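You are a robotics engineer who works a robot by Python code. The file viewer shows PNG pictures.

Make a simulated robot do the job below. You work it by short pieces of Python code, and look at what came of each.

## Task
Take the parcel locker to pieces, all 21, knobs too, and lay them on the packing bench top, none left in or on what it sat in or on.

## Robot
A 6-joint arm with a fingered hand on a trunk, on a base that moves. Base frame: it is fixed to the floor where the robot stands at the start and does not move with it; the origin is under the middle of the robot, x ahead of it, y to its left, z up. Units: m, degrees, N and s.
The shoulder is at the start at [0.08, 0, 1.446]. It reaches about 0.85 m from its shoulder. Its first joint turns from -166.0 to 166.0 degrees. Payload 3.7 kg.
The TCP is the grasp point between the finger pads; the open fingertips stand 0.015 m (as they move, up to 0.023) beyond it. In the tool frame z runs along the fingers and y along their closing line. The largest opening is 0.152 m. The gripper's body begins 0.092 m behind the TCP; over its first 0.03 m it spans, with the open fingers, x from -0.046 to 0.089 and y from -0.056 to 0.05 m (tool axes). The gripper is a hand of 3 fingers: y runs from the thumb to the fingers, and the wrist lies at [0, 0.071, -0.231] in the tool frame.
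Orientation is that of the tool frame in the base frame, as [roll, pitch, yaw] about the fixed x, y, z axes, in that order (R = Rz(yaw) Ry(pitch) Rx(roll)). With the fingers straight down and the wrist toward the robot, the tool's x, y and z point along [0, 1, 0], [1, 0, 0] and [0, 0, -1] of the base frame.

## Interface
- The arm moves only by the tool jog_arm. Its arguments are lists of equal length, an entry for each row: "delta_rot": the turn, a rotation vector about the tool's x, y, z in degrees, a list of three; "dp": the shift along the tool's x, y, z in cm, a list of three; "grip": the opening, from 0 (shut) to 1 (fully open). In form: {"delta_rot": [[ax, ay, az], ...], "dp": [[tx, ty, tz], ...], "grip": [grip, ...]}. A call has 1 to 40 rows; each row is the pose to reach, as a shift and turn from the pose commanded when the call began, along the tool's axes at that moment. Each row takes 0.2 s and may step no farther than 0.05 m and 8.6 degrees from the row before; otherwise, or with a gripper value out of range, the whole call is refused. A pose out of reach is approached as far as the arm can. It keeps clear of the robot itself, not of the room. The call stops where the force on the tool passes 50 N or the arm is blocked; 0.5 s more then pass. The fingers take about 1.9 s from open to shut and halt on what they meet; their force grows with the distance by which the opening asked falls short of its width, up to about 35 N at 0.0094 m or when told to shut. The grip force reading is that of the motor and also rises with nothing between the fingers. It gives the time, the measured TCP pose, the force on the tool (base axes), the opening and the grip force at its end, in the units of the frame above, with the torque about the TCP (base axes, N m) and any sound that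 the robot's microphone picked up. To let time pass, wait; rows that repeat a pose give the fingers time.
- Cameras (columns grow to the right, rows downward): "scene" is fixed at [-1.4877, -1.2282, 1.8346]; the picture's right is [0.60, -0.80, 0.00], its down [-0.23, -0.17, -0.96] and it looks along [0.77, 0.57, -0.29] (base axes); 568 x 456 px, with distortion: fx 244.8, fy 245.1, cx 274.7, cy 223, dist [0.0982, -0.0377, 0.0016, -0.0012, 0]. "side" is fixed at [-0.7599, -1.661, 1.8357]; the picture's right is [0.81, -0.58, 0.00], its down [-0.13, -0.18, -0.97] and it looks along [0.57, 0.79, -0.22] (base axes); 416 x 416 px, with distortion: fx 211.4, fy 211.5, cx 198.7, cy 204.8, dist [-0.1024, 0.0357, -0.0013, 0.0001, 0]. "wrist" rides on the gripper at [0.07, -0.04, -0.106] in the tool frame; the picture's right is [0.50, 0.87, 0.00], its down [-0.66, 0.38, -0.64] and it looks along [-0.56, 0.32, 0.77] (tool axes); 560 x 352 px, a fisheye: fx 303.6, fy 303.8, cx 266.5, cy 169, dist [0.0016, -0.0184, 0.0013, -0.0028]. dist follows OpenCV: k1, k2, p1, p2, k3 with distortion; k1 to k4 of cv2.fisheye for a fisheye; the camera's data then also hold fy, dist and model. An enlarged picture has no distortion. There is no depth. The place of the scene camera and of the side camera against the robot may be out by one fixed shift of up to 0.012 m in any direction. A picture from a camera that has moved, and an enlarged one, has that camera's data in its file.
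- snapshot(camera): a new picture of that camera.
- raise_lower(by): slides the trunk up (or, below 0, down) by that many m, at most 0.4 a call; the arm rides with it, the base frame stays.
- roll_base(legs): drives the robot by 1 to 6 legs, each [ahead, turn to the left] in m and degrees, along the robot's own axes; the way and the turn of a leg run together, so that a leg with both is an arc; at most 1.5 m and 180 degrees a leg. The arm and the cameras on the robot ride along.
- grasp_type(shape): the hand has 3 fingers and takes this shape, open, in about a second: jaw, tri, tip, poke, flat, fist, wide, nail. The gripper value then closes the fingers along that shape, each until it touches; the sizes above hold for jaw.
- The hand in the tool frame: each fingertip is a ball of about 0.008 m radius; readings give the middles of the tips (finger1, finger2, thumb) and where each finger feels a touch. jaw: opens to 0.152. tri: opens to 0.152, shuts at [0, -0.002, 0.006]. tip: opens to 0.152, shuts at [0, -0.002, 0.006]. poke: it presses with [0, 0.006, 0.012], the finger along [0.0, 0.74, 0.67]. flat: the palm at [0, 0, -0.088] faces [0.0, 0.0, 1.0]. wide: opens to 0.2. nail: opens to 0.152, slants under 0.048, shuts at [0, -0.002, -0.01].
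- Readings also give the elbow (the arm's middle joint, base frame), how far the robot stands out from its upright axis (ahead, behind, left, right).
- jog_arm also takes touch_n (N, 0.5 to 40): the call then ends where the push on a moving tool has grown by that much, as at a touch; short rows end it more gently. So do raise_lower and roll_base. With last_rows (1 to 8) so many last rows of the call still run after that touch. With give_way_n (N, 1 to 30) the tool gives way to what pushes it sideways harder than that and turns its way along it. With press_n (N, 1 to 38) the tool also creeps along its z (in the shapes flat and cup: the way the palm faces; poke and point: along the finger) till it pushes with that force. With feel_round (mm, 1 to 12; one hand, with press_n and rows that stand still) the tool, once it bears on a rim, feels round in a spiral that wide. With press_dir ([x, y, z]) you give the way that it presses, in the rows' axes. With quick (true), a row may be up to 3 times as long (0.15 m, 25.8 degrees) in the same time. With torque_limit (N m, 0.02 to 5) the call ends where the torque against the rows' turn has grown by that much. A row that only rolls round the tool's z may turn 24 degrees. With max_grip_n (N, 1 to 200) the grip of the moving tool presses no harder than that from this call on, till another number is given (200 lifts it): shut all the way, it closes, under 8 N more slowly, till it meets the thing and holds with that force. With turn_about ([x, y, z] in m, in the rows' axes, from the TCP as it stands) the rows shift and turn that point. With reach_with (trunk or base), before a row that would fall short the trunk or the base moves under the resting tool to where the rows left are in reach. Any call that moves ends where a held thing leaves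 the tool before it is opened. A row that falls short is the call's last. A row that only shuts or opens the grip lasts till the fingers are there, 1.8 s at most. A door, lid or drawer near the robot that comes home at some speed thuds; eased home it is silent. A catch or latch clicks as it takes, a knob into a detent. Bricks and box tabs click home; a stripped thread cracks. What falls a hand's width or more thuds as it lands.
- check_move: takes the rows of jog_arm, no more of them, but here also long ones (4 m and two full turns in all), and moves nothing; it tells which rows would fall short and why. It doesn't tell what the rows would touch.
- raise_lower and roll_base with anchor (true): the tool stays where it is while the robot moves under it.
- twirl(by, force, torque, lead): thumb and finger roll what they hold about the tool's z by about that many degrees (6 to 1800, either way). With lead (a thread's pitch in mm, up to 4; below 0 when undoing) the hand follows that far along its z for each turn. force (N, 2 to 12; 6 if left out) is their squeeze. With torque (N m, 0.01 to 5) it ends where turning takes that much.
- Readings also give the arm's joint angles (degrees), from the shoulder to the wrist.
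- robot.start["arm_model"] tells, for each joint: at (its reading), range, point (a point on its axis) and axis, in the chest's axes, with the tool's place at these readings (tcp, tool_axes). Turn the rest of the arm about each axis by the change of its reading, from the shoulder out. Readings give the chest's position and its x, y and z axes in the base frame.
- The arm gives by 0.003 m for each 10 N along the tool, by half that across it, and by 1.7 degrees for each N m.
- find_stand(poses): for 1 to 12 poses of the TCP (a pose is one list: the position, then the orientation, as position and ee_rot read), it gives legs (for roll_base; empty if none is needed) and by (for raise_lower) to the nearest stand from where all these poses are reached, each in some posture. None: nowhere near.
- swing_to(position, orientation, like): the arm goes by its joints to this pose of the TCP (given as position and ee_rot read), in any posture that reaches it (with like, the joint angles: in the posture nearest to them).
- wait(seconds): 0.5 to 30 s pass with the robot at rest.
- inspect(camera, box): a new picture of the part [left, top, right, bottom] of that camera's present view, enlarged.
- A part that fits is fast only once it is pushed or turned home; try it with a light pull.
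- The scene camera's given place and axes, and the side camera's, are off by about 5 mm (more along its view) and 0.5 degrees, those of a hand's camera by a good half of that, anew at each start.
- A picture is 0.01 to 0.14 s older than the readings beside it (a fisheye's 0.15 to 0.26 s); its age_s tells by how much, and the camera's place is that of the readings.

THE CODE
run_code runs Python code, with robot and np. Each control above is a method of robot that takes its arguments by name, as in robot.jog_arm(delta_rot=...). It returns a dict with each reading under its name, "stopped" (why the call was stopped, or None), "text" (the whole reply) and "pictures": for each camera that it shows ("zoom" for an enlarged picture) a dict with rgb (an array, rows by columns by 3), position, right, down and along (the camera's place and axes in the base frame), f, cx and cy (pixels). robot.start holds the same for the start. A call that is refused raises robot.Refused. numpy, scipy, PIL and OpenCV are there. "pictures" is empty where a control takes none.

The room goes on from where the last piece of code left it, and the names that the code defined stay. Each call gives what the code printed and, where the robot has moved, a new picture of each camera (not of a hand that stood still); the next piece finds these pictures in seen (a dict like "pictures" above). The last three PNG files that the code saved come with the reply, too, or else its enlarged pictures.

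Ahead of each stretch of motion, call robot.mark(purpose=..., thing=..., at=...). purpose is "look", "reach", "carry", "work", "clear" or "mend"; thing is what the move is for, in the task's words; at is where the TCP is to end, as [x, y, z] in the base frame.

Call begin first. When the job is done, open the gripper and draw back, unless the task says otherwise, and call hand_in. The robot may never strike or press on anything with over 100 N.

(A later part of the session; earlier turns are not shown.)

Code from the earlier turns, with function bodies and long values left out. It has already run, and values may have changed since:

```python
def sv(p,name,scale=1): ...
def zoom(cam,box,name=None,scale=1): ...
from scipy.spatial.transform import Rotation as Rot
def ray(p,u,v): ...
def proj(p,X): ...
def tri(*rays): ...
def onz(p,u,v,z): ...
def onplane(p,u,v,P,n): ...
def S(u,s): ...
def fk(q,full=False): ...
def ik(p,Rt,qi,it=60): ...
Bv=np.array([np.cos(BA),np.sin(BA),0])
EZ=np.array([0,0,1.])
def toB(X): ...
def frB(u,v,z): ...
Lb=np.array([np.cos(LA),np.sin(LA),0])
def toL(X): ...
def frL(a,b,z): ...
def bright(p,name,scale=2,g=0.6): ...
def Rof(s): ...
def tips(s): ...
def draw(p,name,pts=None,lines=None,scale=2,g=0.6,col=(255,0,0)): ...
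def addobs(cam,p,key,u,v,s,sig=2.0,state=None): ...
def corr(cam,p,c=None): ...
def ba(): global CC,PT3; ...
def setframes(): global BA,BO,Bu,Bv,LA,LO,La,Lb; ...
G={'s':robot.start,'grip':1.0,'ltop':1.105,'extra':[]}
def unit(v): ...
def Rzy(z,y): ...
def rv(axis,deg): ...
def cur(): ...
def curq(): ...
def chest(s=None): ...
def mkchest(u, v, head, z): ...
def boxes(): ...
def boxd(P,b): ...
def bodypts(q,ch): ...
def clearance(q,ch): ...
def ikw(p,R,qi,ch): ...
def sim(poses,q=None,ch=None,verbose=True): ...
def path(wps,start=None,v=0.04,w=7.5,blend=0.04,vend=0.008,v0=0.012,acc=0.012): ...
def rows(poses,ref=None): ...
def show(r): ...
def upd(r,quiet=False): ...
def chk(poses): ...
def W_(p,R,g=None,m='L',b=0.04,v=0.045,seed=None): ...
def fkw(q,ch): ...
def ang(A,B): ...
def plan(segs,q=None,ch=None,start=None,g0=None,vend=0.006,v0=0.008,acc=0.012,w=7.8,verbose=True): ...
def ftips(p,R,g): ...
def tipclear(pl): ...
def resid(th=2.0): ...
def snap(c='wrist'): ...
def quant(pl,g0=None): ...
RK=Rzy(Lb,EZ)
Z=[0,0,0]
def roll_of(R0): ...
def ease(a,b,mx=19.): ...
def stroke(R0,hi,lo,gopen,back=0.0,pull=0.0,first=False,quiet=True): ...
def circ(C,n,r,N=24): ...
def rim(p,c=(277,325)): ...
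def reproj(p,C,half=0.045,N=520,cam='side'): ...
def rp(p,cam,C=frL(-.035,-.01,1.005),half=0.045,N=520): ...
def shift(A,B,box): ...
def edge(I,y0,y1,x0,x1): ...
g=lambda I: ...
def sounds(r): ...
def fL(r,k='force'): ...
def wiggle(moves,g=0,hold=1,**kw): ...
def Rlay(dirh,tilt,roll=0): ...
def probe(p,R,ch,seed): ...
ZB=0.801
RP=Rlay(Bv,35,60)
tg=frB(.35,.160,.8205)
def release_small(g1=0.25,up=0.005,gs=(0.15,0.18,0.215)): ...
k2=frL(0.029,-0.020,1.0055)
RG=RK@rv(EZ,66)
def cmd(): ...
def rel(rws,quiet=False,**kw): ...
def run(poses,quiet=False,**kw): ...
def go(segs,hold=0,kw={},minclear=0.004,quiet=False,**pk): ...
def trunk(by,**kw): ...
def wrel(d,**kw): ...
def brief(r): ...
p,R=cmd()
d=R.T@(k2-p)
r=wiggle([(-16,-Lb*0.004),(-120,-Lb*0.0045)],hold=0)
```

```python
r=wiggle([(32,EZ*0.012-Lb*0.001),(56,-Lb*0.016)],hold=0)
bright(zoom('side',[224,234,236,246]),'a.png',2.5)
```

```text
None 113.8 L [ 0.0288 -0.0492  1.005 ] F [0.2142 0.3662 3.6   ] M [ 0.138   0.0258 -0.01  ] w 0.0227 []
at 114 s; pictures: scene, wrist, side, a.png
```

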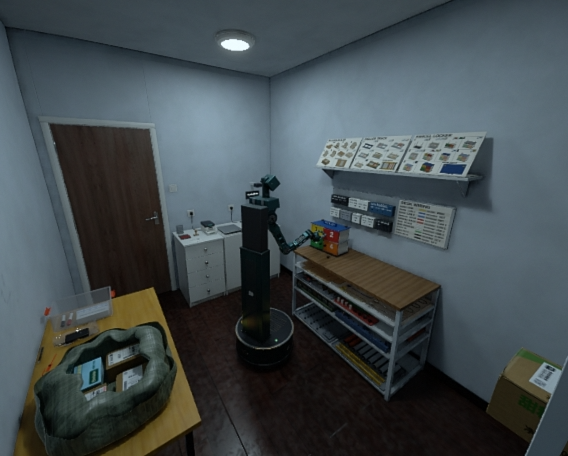

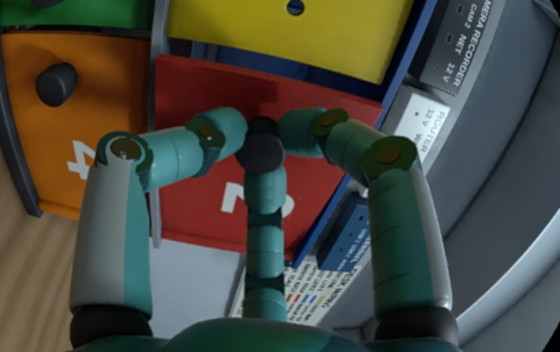

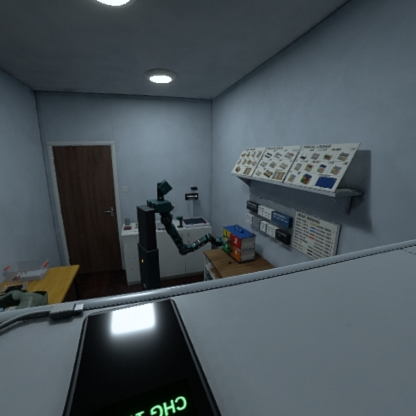

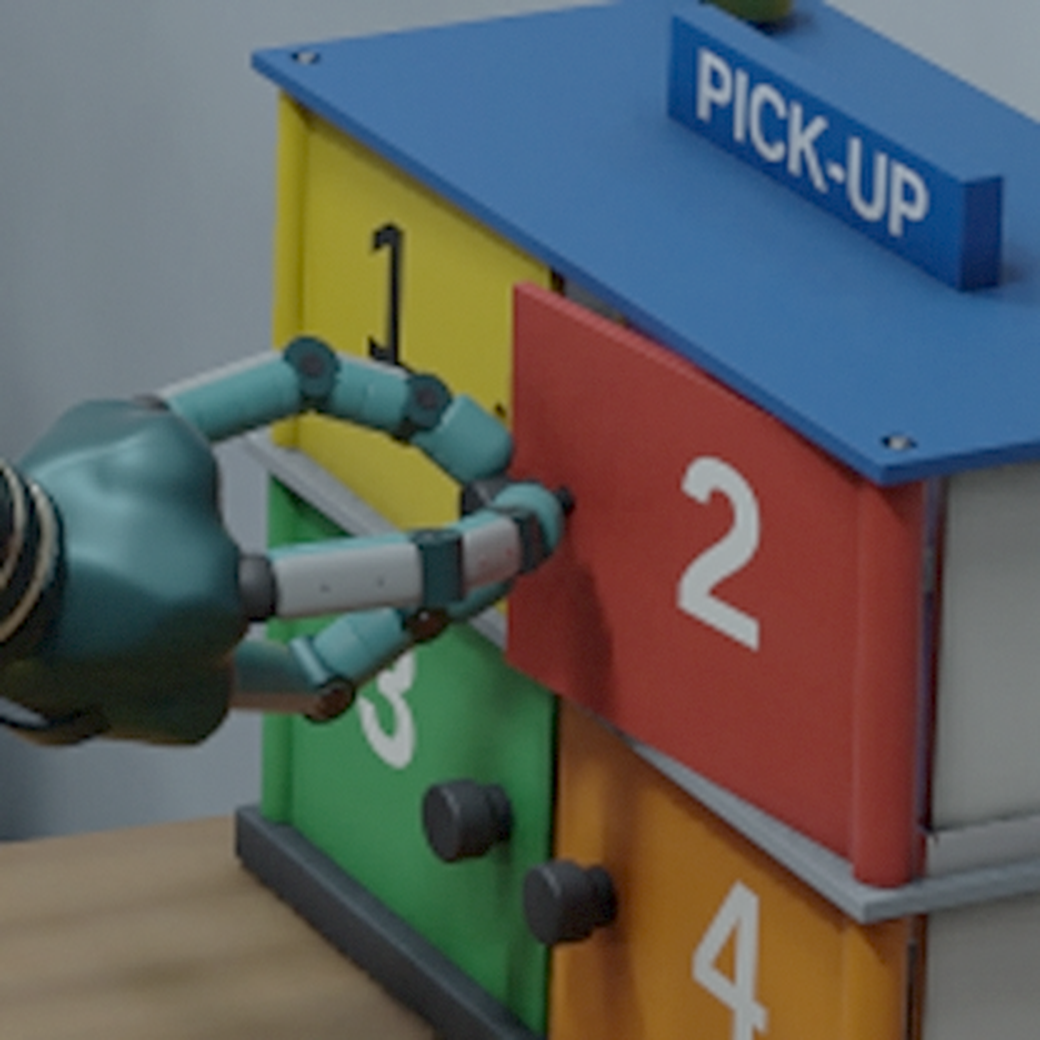

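```python
r=wiggle([(-64,-EZ*0.004-Lb*0.003),(106,-Lb*0.004)],hold=0)
bright(zoom('side',[224,234,236,246]),'a.png',2.5)
```

```text
None 118.5 L [ 0.0286 -0.0536  1.    ] F [ 0.6103 -0.3571  0.    ] M [ 0.0071  0.0122 -0.01  ] w 0.0225 []
at 118 s; pictures: scene, wrist, side, a.png
```

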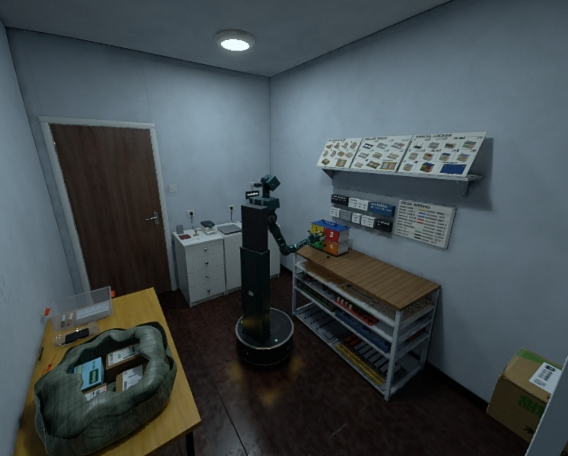

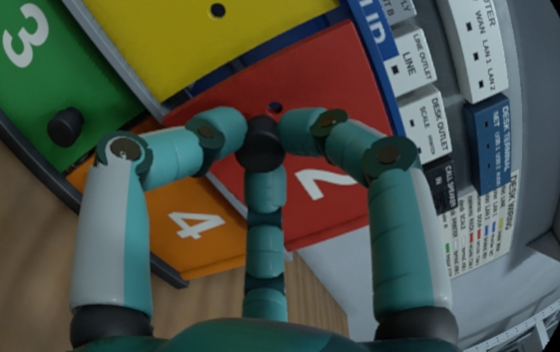

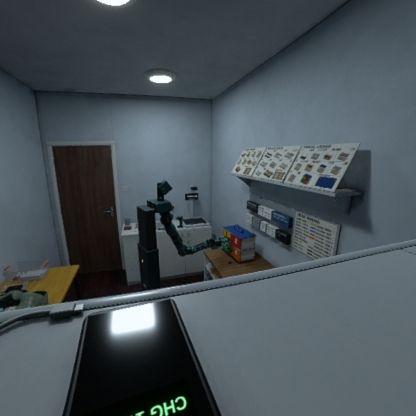

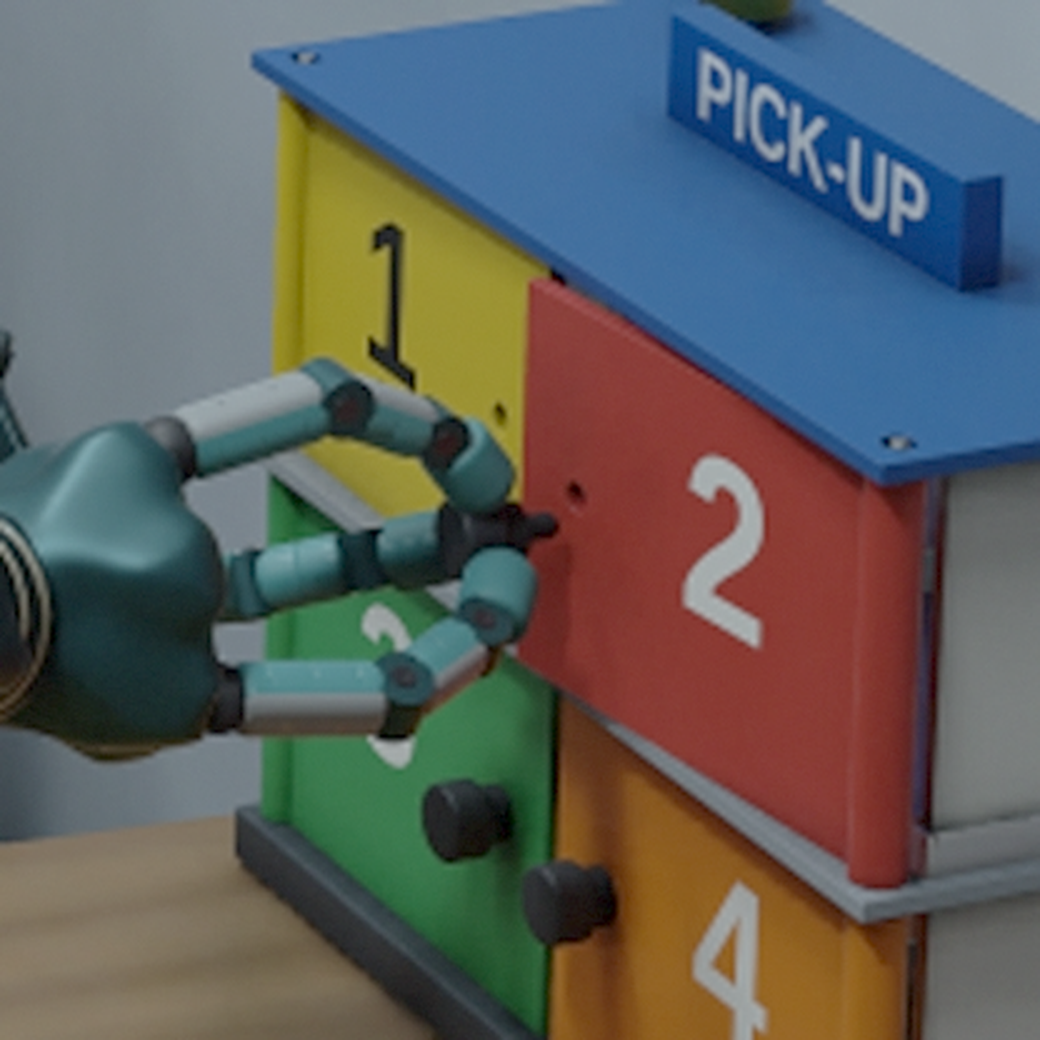

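```python
def put_knob(u,name,v=0.158):
    tg=frB(u,v,.8215);p,R=cmd()
    robot.mark(purpose='carry',thing=name,at=tg.tolist())
    r=go([W_(p-0.03*Lb+0.005*EZ,R,b=.03),W_(tg+0.035*EZ-0.015*Bv,RP,m='J',b=.025),W_(tg+0.001*EZ,RP,v=.012)],vend=0.004);brief(r)
    robot.mark(purpose='clear',thing=name,at=(tg+0.04*EZ).tolist())
    r=release_small(up=0.005);brief(r);return r
r=put_knob(0.085,'knob of door 2')
bright(zoom('side',[208,246,236,268]),'a.png',2.5)
```

```text
{'n': 11, 'err': 0.0, 'margin': array([127.,  80.,  44., 106.,  39., 119.]), 'clear': (0.047, 'hand/bench'), 'at': 10, 'minq5': 69, 'qend': array([ 11.,  20.,  83.,  31., -69.,  49.])}
{'stopped': None, 'time': 121.2, 'position': [0.6633, -0.0761, 0.8232], 'force': [-0.8, 0.4, 0.5], 'moment': [0.0, 0.03, -0.01], 'width': 0.023, 'finger_force': 24.4, 'joint angles': [10.8, 19.5, 0.0, 83.0, 31.2, -68.8, 49.3]} L [-0.1324 -0.0653  0.8232] B [0.0854 0.1566 0.8232] chest z 1.2711
   touch : [[0.0095, 0.0056, 0.0052], [-0.0096, 0.005, 0.0056], [-0.0007, -0.0143, 0.0051]]
   joints allow a turn about the tool's z of : [80.0, -260.0]
None 121.2 L [-0.1324 -0.0653  0.8232] F [-0.1843 -0.8752  0.5   ] M [-0.029  -0.0076 -0.01  ] w 0.023 24.4 []
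None 122.6 L [-0.1327 -0.0669  0.8284] F [-0.3708  0.6265  0.1   ] M [ 0.0534 -0.0067  0.03  ] w 0.0384 0.0 []
at 123 s; pictures: scene, wrist, side, a.png
```

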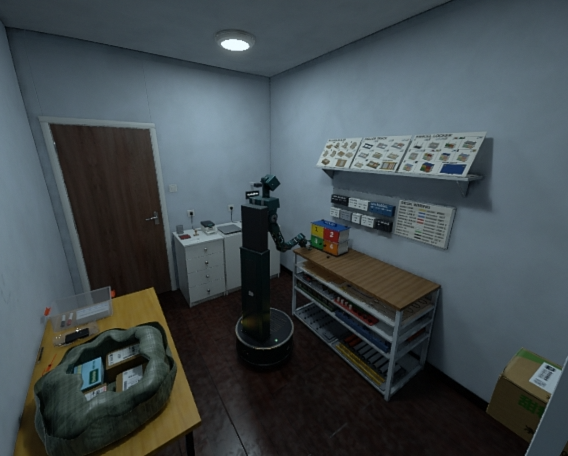

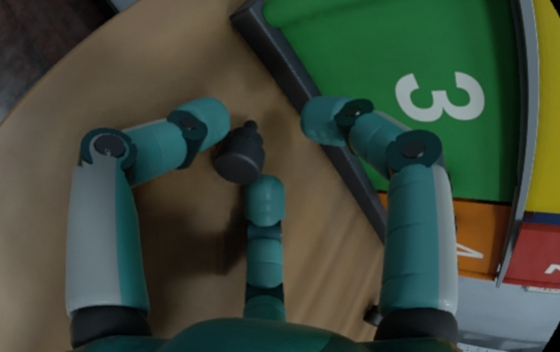

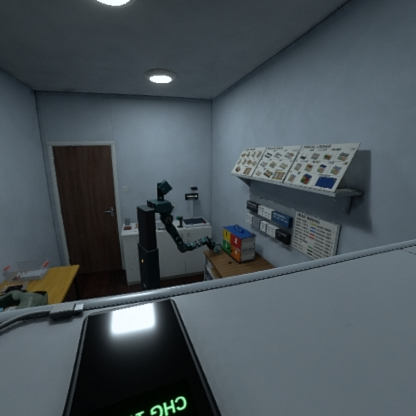

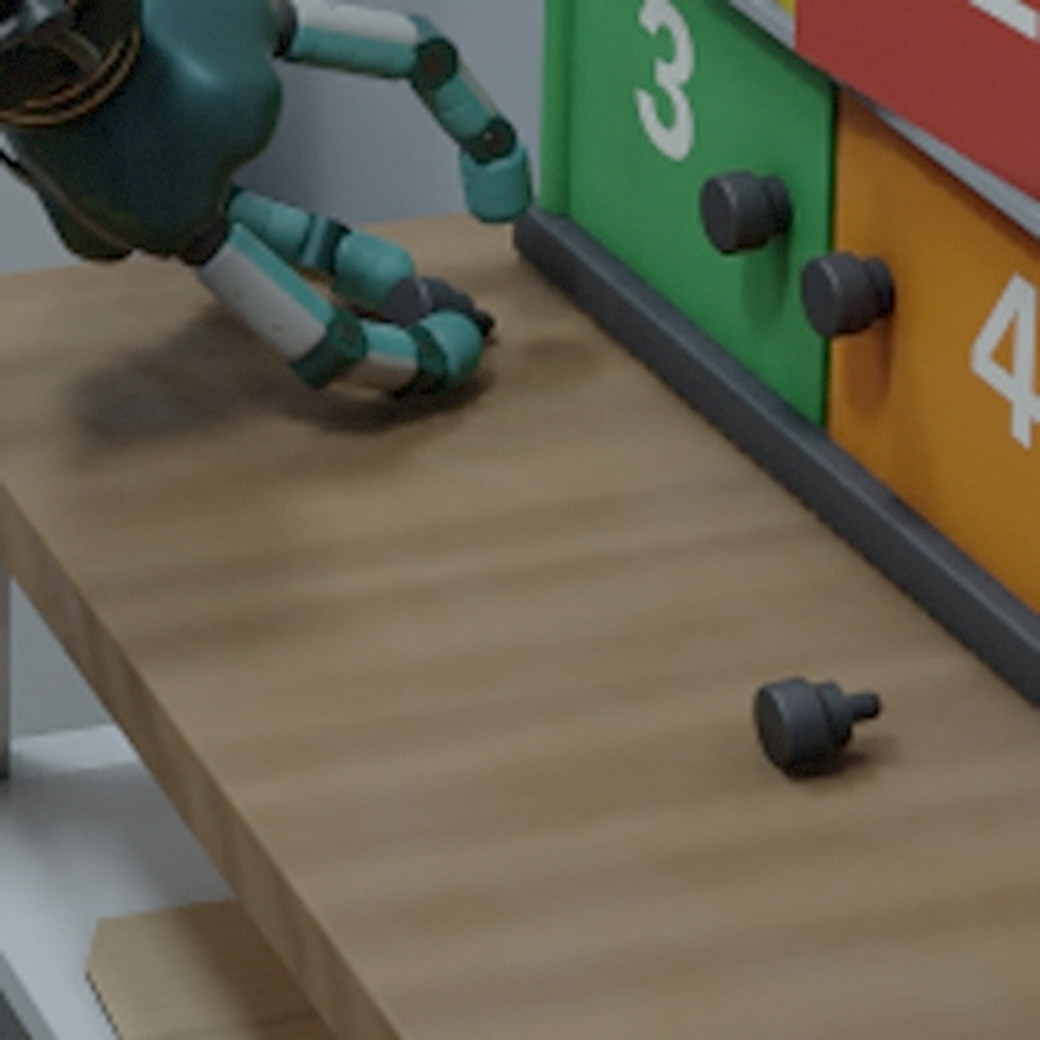

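```python
def to_knob(a,z,name,roll=60):
    p,R=cmd();k=frL(a,-0.021,z);RG=RK@rv(EZ,roll)
    robot.mark(purpose='reach',thing=name,at=k.tolist())
    r=go([W_(p+0.03*EZ,R,v=0.012,b=.02),W_(k-0.05*Lb,RG,m='J',b=.03),W_(k-0.022*Lb,RG,v=.02,b=0.01),W_(k,RG,v=.012)]);brief(r);return k
k3=to_knob(-0.030,0.8798,'knob of door 3')
bright(zoom('side',[208,244,236,268]),'a.png',2.5)
robot.mark(purpose='work',thing='knob of door 3',at=(k3-0.02*Lb).tolist())
r=rel([(Z,Z,0)],quiet=True);brief(r);print(r['touch'])
r=wrel([-EZ*0.003*i for i in range(1,5)],quiet=True);brief(r)
```

```text
{'n': 13, 'err': 0.0, 'margin': array([135.,  77.,  58.,  97.,  41., 120.]), 'clear': (0.039, 'hand/bench'), 'at': 9, 'minq5': 50, 'qend': array([ 27.,  19.,  69.,  67., -50., -11.])}
{'stopped': None, 'time': 125.9, 'position': [0.6809, -0.1851, 0.8794], 'force': [0.3, -0.5, 0.1], 'moment': [0.06, 0.02, -0.01], 'width': 0.0384, 'finger_force': 0.0, 'joint angles': [27.4, 19.5, 0.0, 68.4, 66.9, -50.7, -10.4]} L [-0.0315 -0.0207  0.8794] B [0.1821 0.21   0.8794] chest z 1.2711
   joints allow a turn about the tool's z of : [100.0, -210.0]
None 125.9 L [-0.0315 -0.0207  0.8794] F [0.4077 0.4169 0.1   ] M [-0.0345  0.053  -0.01  ] w 0.0384 0.0 []
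None 127.2 L [-0.0316 -0.0212  0.8795] F [ 0.896   0.1312 -0.3   ] M [-0.0269  0.024   0.02  ] w 0.0169 24.3 []
[[0.0107, 0.0051, 0.0062], [-0.0084, 0.005, 0.0059], [-0.001, -0.0127, 0.0054]]
None 128.4 L [-0.0295 -0.0205  0.8786] F [-1.3061 -2.5128 12.7   ] M [ 0.1771 -0.0053  0.03  ] w 0.0174 35.0 []
at 128 s; pictures: scene, wrist, side, a.png
```

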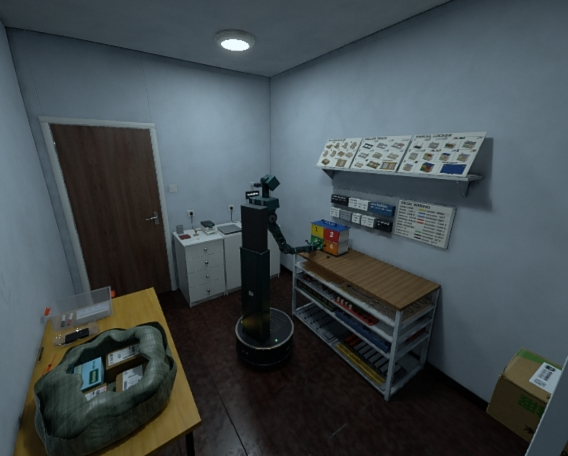

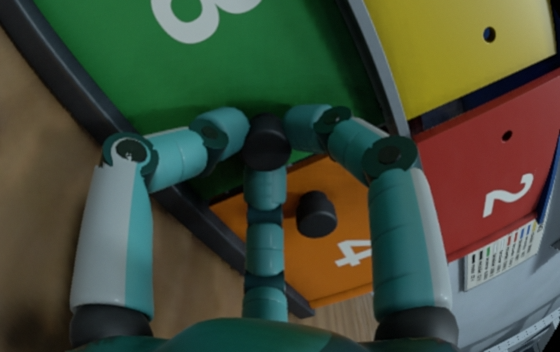

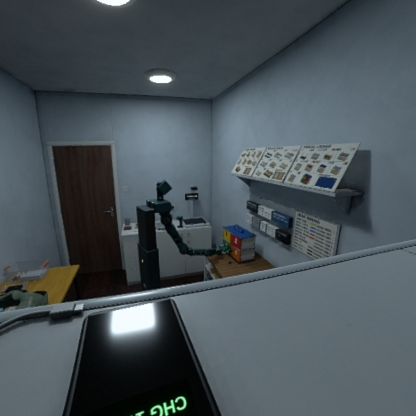

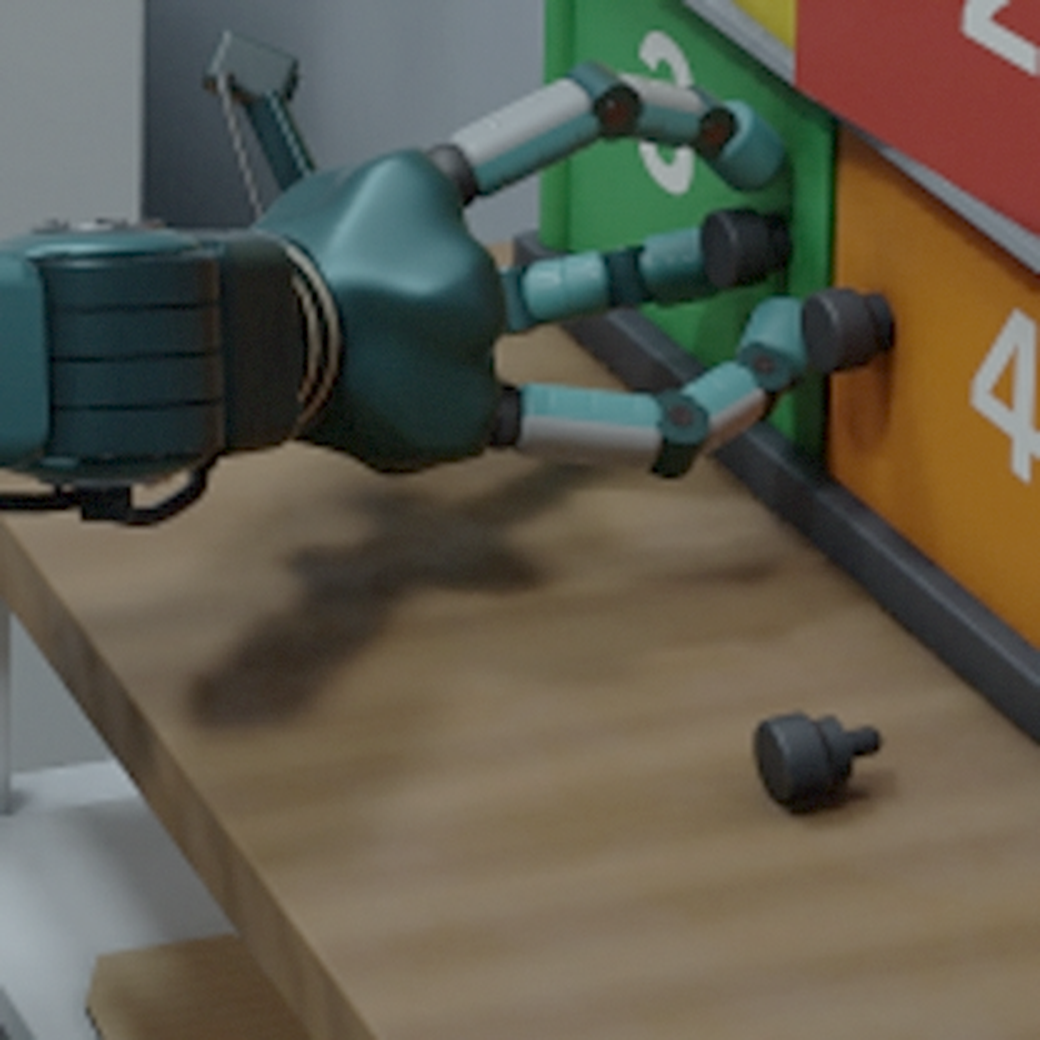

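```python
r=wiggle([(-33,-Lb*0.005-EZ*0.003),(66,-Lb*0.003)],hold=0)
bright(zoom('side',[222,244,236,258]),'a.png',2.5)
```

```text
None 131.2 L [-0.0305 -0.0272  0.8754] F [-0.9716  4.5007 13.6   ] M [ 0.2743 -0.0212  0.01  ] w 0.0174 ['heard: pop']
at 131 s; pictures: scene, wrist, side, a.png
```

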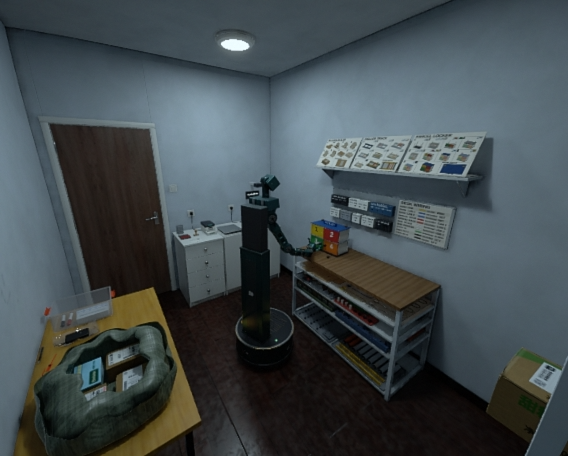

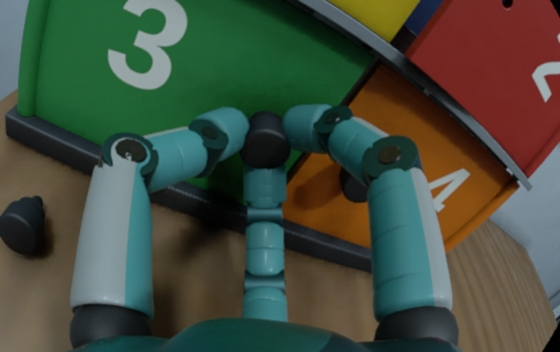

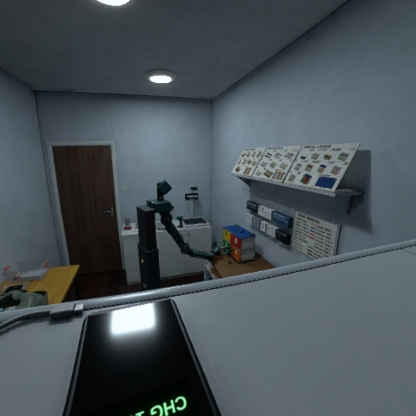

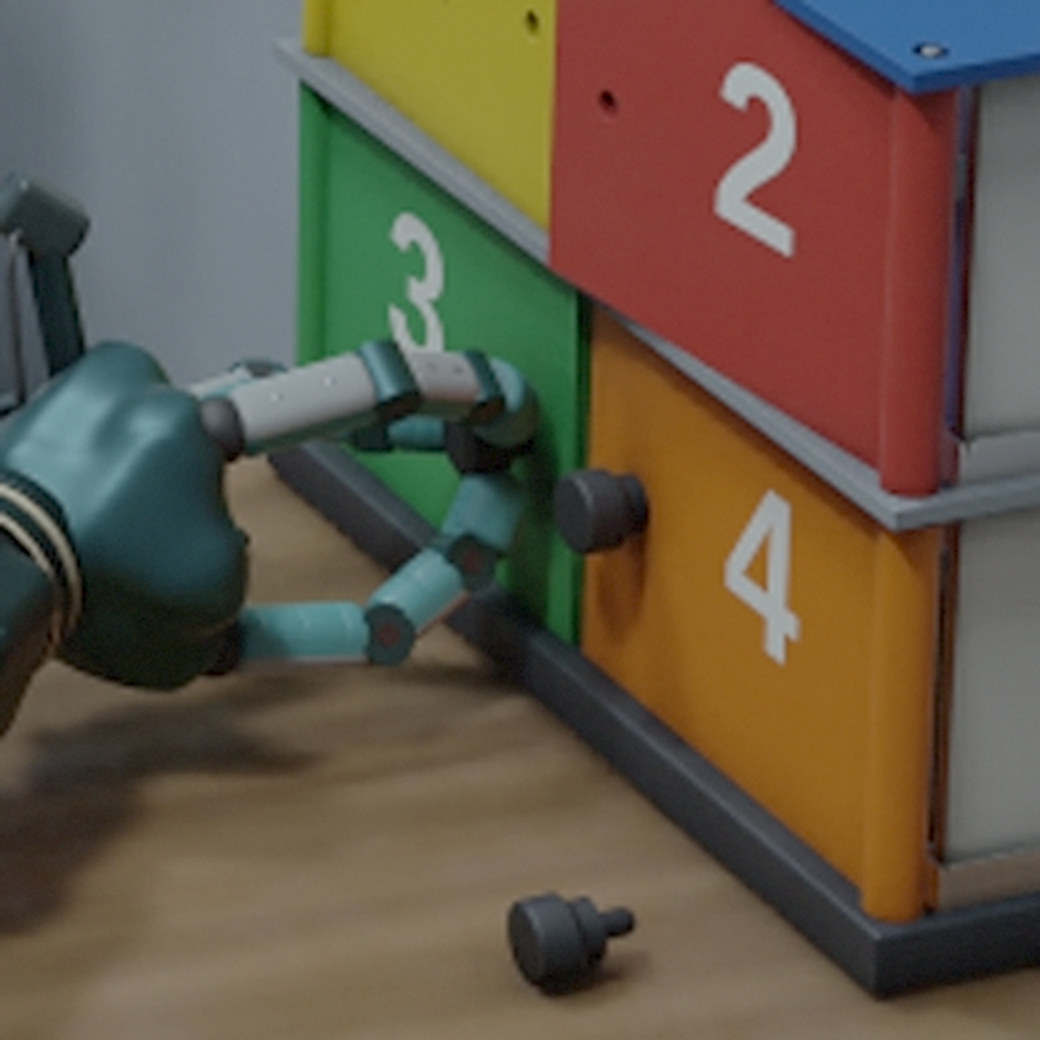

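```python
r=wiggle([(-66,-Lb*0.003+EZ*0.002),(66,-Lb*0.003+EZ*0.003),(-33,-Lb*0.003)],hold=0)
bright(zoom('side',[222,244,236,258]),'a.png',2.5)
```

```text
None 135.7 L [-0.0321 -0.0371  0.8765] F [0.0116 1.1401 7.    ] M [ 0.2032  0.0532 -0.01  ] w 0.0174 []
at 136 s; pictures: scene, wrist, side, a.png
```

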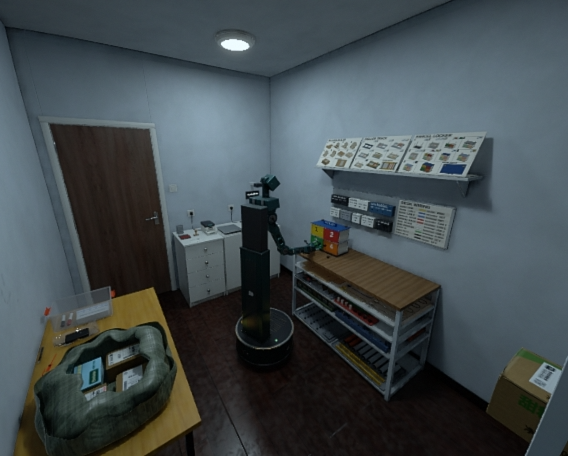

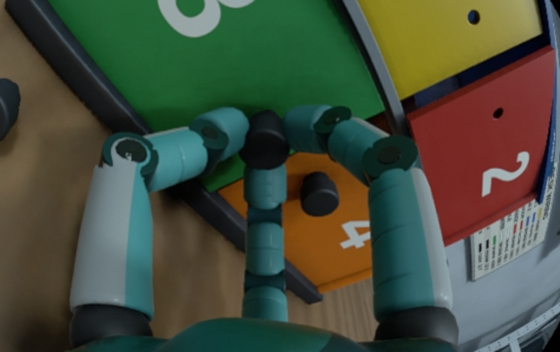

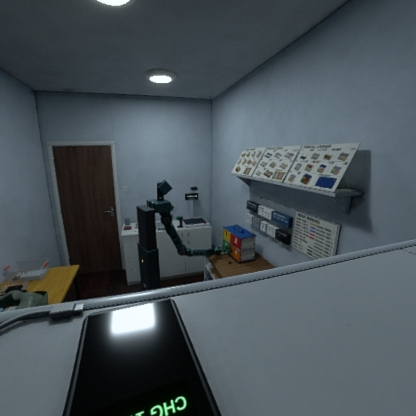

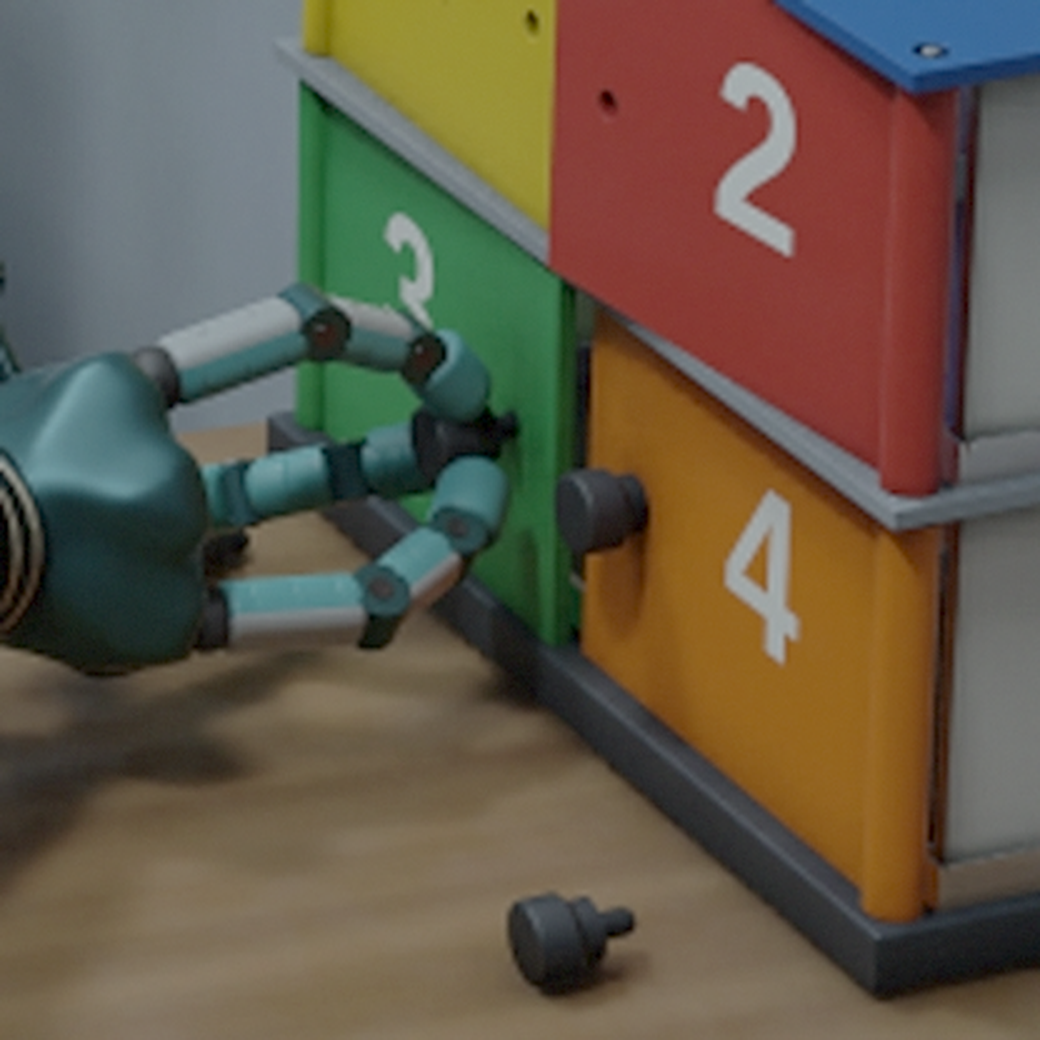

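```python
r=wiggle([(-33,-Lb*0.002),(66,-Lb*0.003),(-33,-Lb*0.003+EZ*0.002)],hold=0)
bright(zoom('side',[222,244,236,258]),'a.png',2.5)
```

```text
None 139.4 L [-0.0294 -0.0467  0.8738] F [-0.2649 -0.1727  0.3   ] M [-0.0076  0.029   0.01  ] w 0.0179 []
at 139 s; pictures: scene, wrist, side, a.png
```

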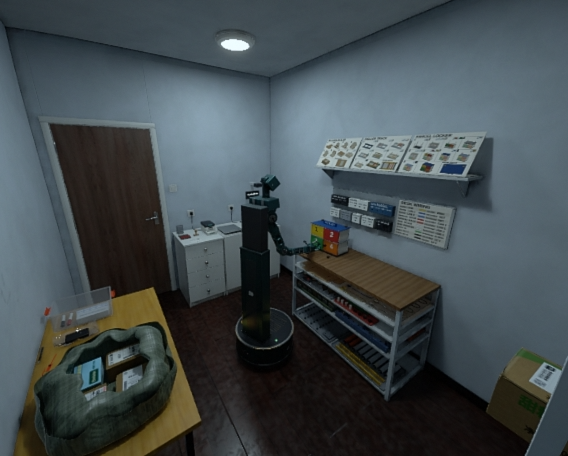

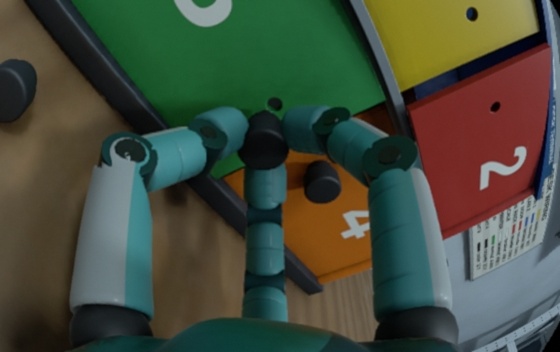

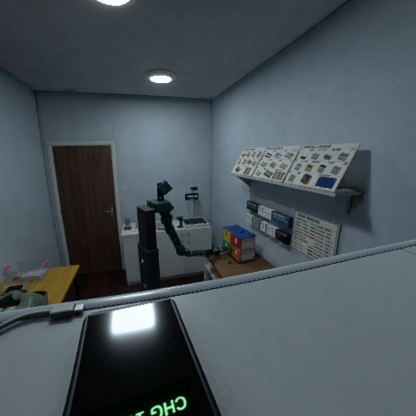

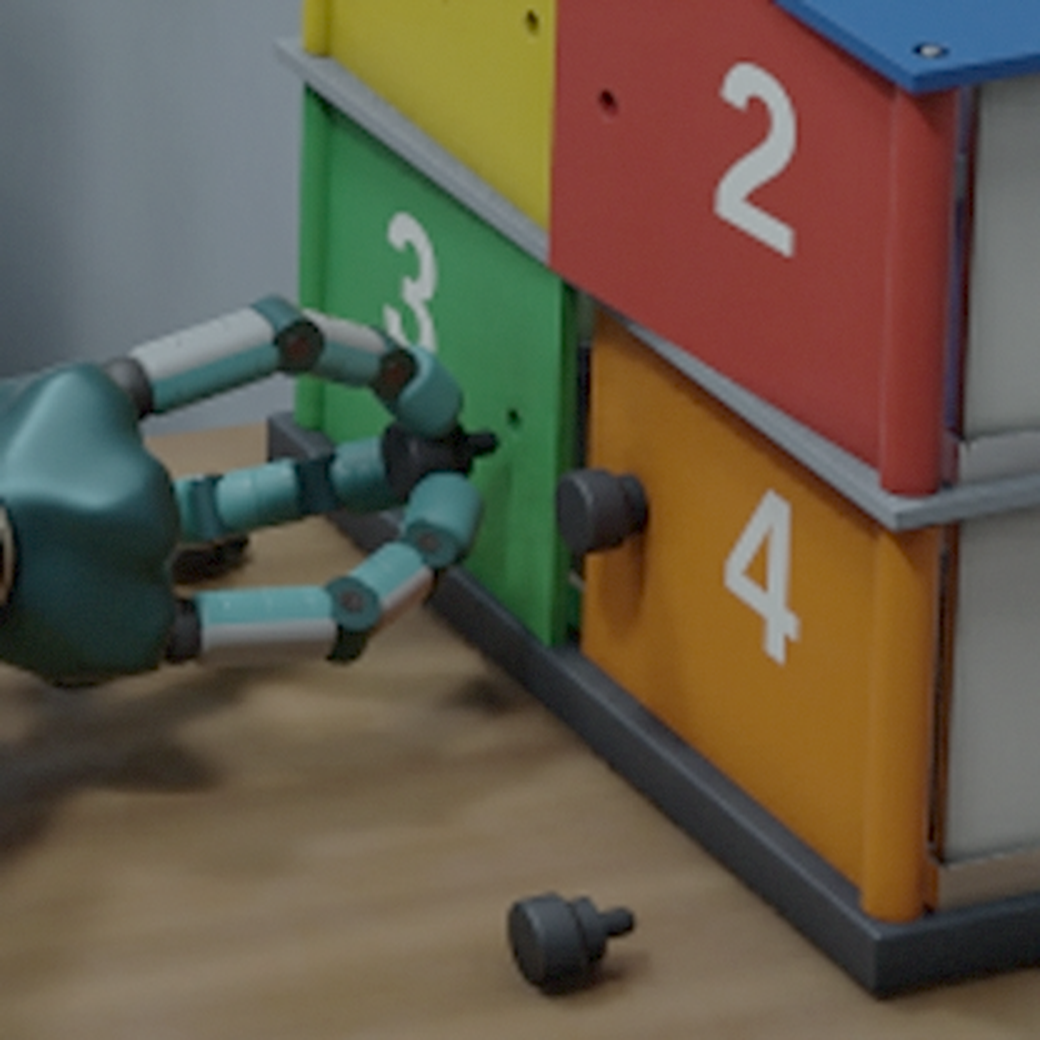

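```python
w=corr('wrist',seen['wrist']);kb2=toB(onz(w,14,90,ZB+.011));print('knob2',kb2)
zs=corr('side',zoom('side',[222,244,236,258]));print('knob1',toB(onz(zs,S(552,2.5),S(940,2.5),ZB+.011)))
u3=float(np.clip(kb2[0]+0.053,0.13,0.15))
r=put_knob(u3,'knob of door 3')
k4=to_knob(0.029,0.8795,'knob of door 4')
robot.mark(purpose='work',thing='knob of door 4',at=(k4-0.025*Lb).tolist())
r=rel([(Z,Z,0)],quiet=True);brief(r);print(r['touch'])
assert r['width']>0.012
r=wiggle([(-33,-Lb*0.002-EZ*0.014),(66,-Lb*0.005-EZ*.001)],hold=0)
bright(zoom('side',[212,244,236,268]),'a.png',2.5)
```

```text
knob2 [0.0943 0.1549 0.812 ]
knob1 [0.3555 0.1561 0.812 ]
{'n': 11, 'err': 0.0, 'margin': array([135.,  76.,  54.,  98.,  36., 127.]), 'clear': (0.033, 'hand/bench'), 'at': 0, 'minq5': 52, 'qend': array([ 19.,  19.,  84.,  35., -74.,  42.])}
{'stopped': None, 'time': 142.1, 'position': [0.6445, -0.1354, 0.8228], 'force': [0.1, -0.1, 0.0], 'moment': [-0.02, 0.01, -0.01], 'width': 0.0179, 'finger_force': 23.9, 'joint angles': [19.6, 19.3, 0.0, 83.5, 35.3, -74.1, 42.1]} L [-0.0703 -0.0685  0.8228] B [0.1476 0.1589 0.8228] chest z 1.2718
   touch : [[0.0115, 0.005, 0.0058], [-0.0084, 0.004, 0.0056], [0.0003, -0.0128, 0.0056]]
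   joints allow a turn about the tool's z of : [90.0, -240.0]
None 142.1 L [-0.0703 -0.0685  0.8228] F [0.0714 0.1221 0.    ] M [-0.0046 -0.0219 -0.01  ] w 0.0179 23.9 []
None 143.5 L [-0.0708 -0.068   0.8278] F [ 0.   0.  -0.3] M [-0.0122  0.0071 -0.01  ] w 0.0417 0.1 []
{'n': 13, 'err': 0.0, 'margin': array([127.,  80.,  58.,  93.,  37., 127.]), 'clear': (0.038, 'hand/bench'), 'at': 9, 'minq5': 57, 'qend': array([ 35.,  23.,  62.,  71., -57., -17.])}
{'stopped': None, 'time': 146.4, 'position': [0.6646, -0.2431, 0.8803], 'force': [-0.2, -0.4, -0.8], 'moment': [0.02, -0.01, -0.02], 'width': 0.041, 'finger_force': 0.1, 'joint angles': [35.1, 22.9, 0.0, 62.9, 70.1, -56.8, -16.5]} L [ 0.0288 -0.0217  0.8803] B [0.2422 0.2142 0.8803] chest z 1.2718
   joints allow a turn about the tool's z of : [70.0, -200.0]
None 146.4 L [ 0.0288 -0.0217  0.8803] F [ 0.4376 -0.0922 -0.8   ] M [ 0.0046  0.0219 -0.02  ] w 0.041 0.1 []
None 147.9 L [ 0.0289 -0.0217  0.8802] F [-0.069   1.8426 -0.1   ] M [-0.003   0.0509  0.05  ] w 0.0207 35.1 []
[[0.0105, 0.0042, 0.0051], [-0.01, 0.0047, 0.0055], [0.0001, -0.0119, 0.0054]]
None 150.9 L [ 0.0297 -0.0244  0.8762] F [ 0.2789  3.2775 14.7   ] M [ 0.2289 -0.0848  0.05  ] w 0.0208 ['heard: pop']
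at 151 s; pictures: scene, wrist, side, a.png
```

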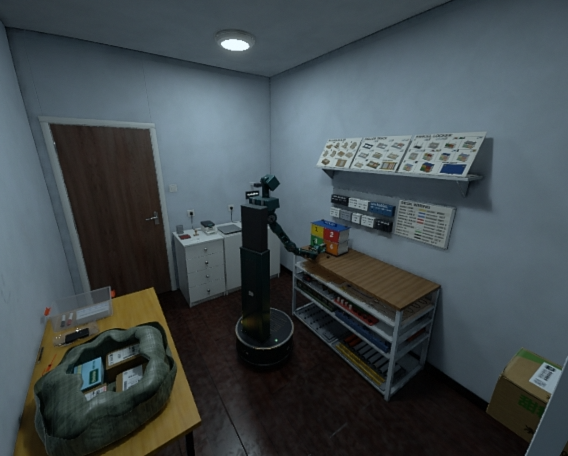

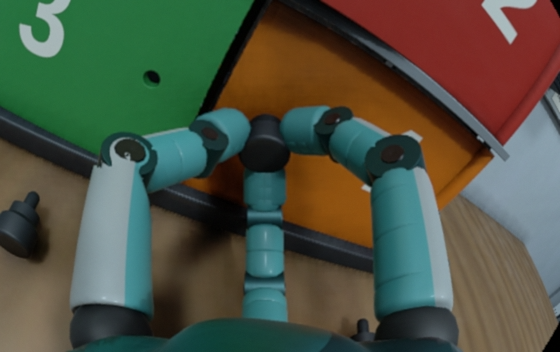

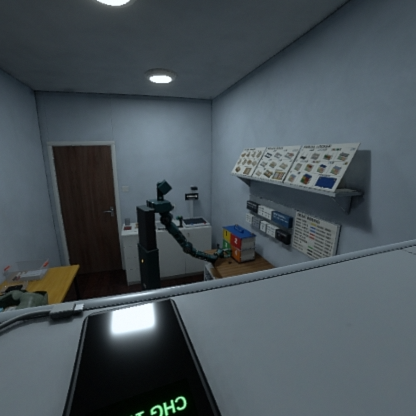

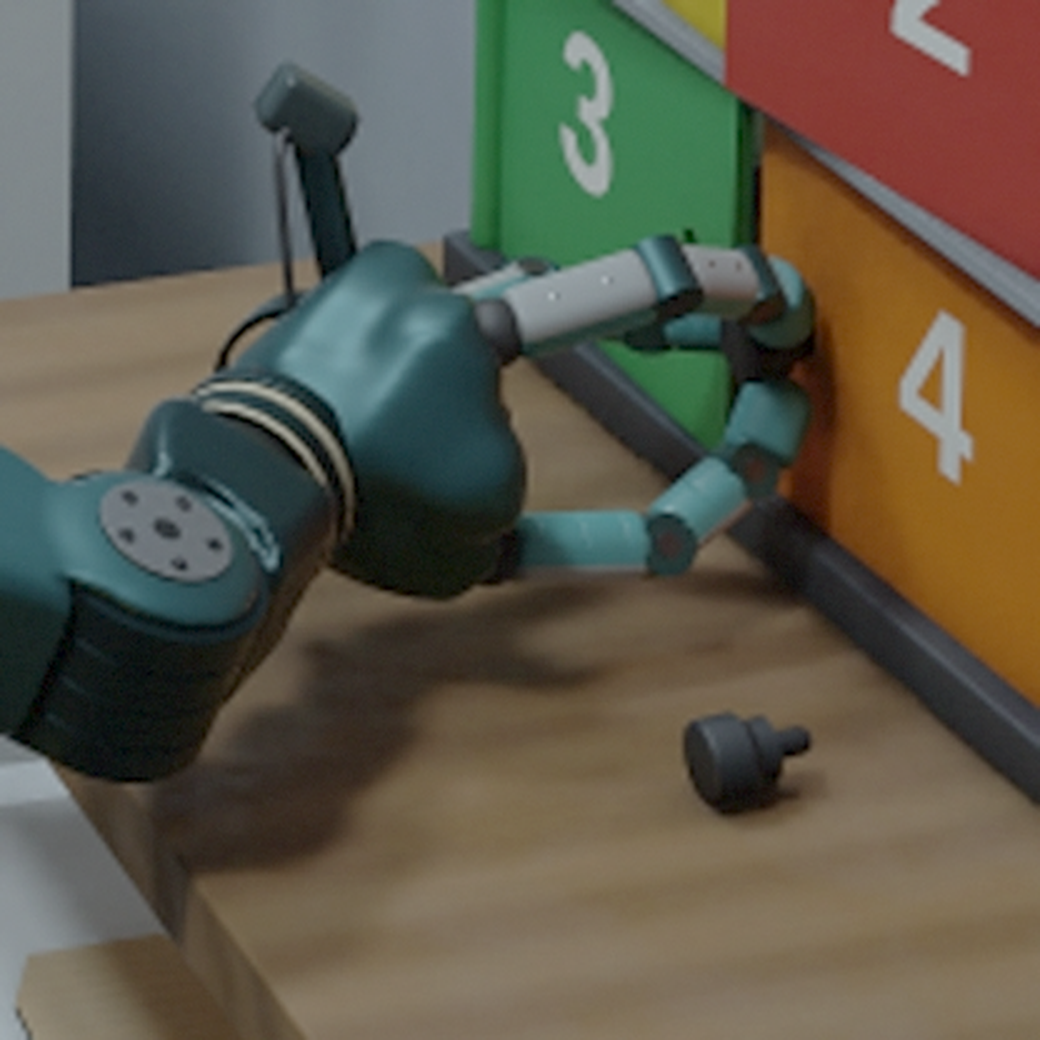

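```python
r=wiggle([(-70,-Lb*0.0035+EZ*0.001),(62,-Lb*0.003+EZ*0.002),(-62,-Lb*0.0035+EZ*0.001),(37,-Lb*0.004+EZ*0.001)],hold=0)
bright(zoom('side',[222,244,236,258]),'a.png',2.5)
```

```text
None 157.3 L [ 0.0301 -0.0402  0.8702] F [0.311  0.3915 0.6   ] M [-0.0021 -0.0316  0.02  ] w 0.021 []
at 157 s; pictures: scene, wrist, side, a.png
```

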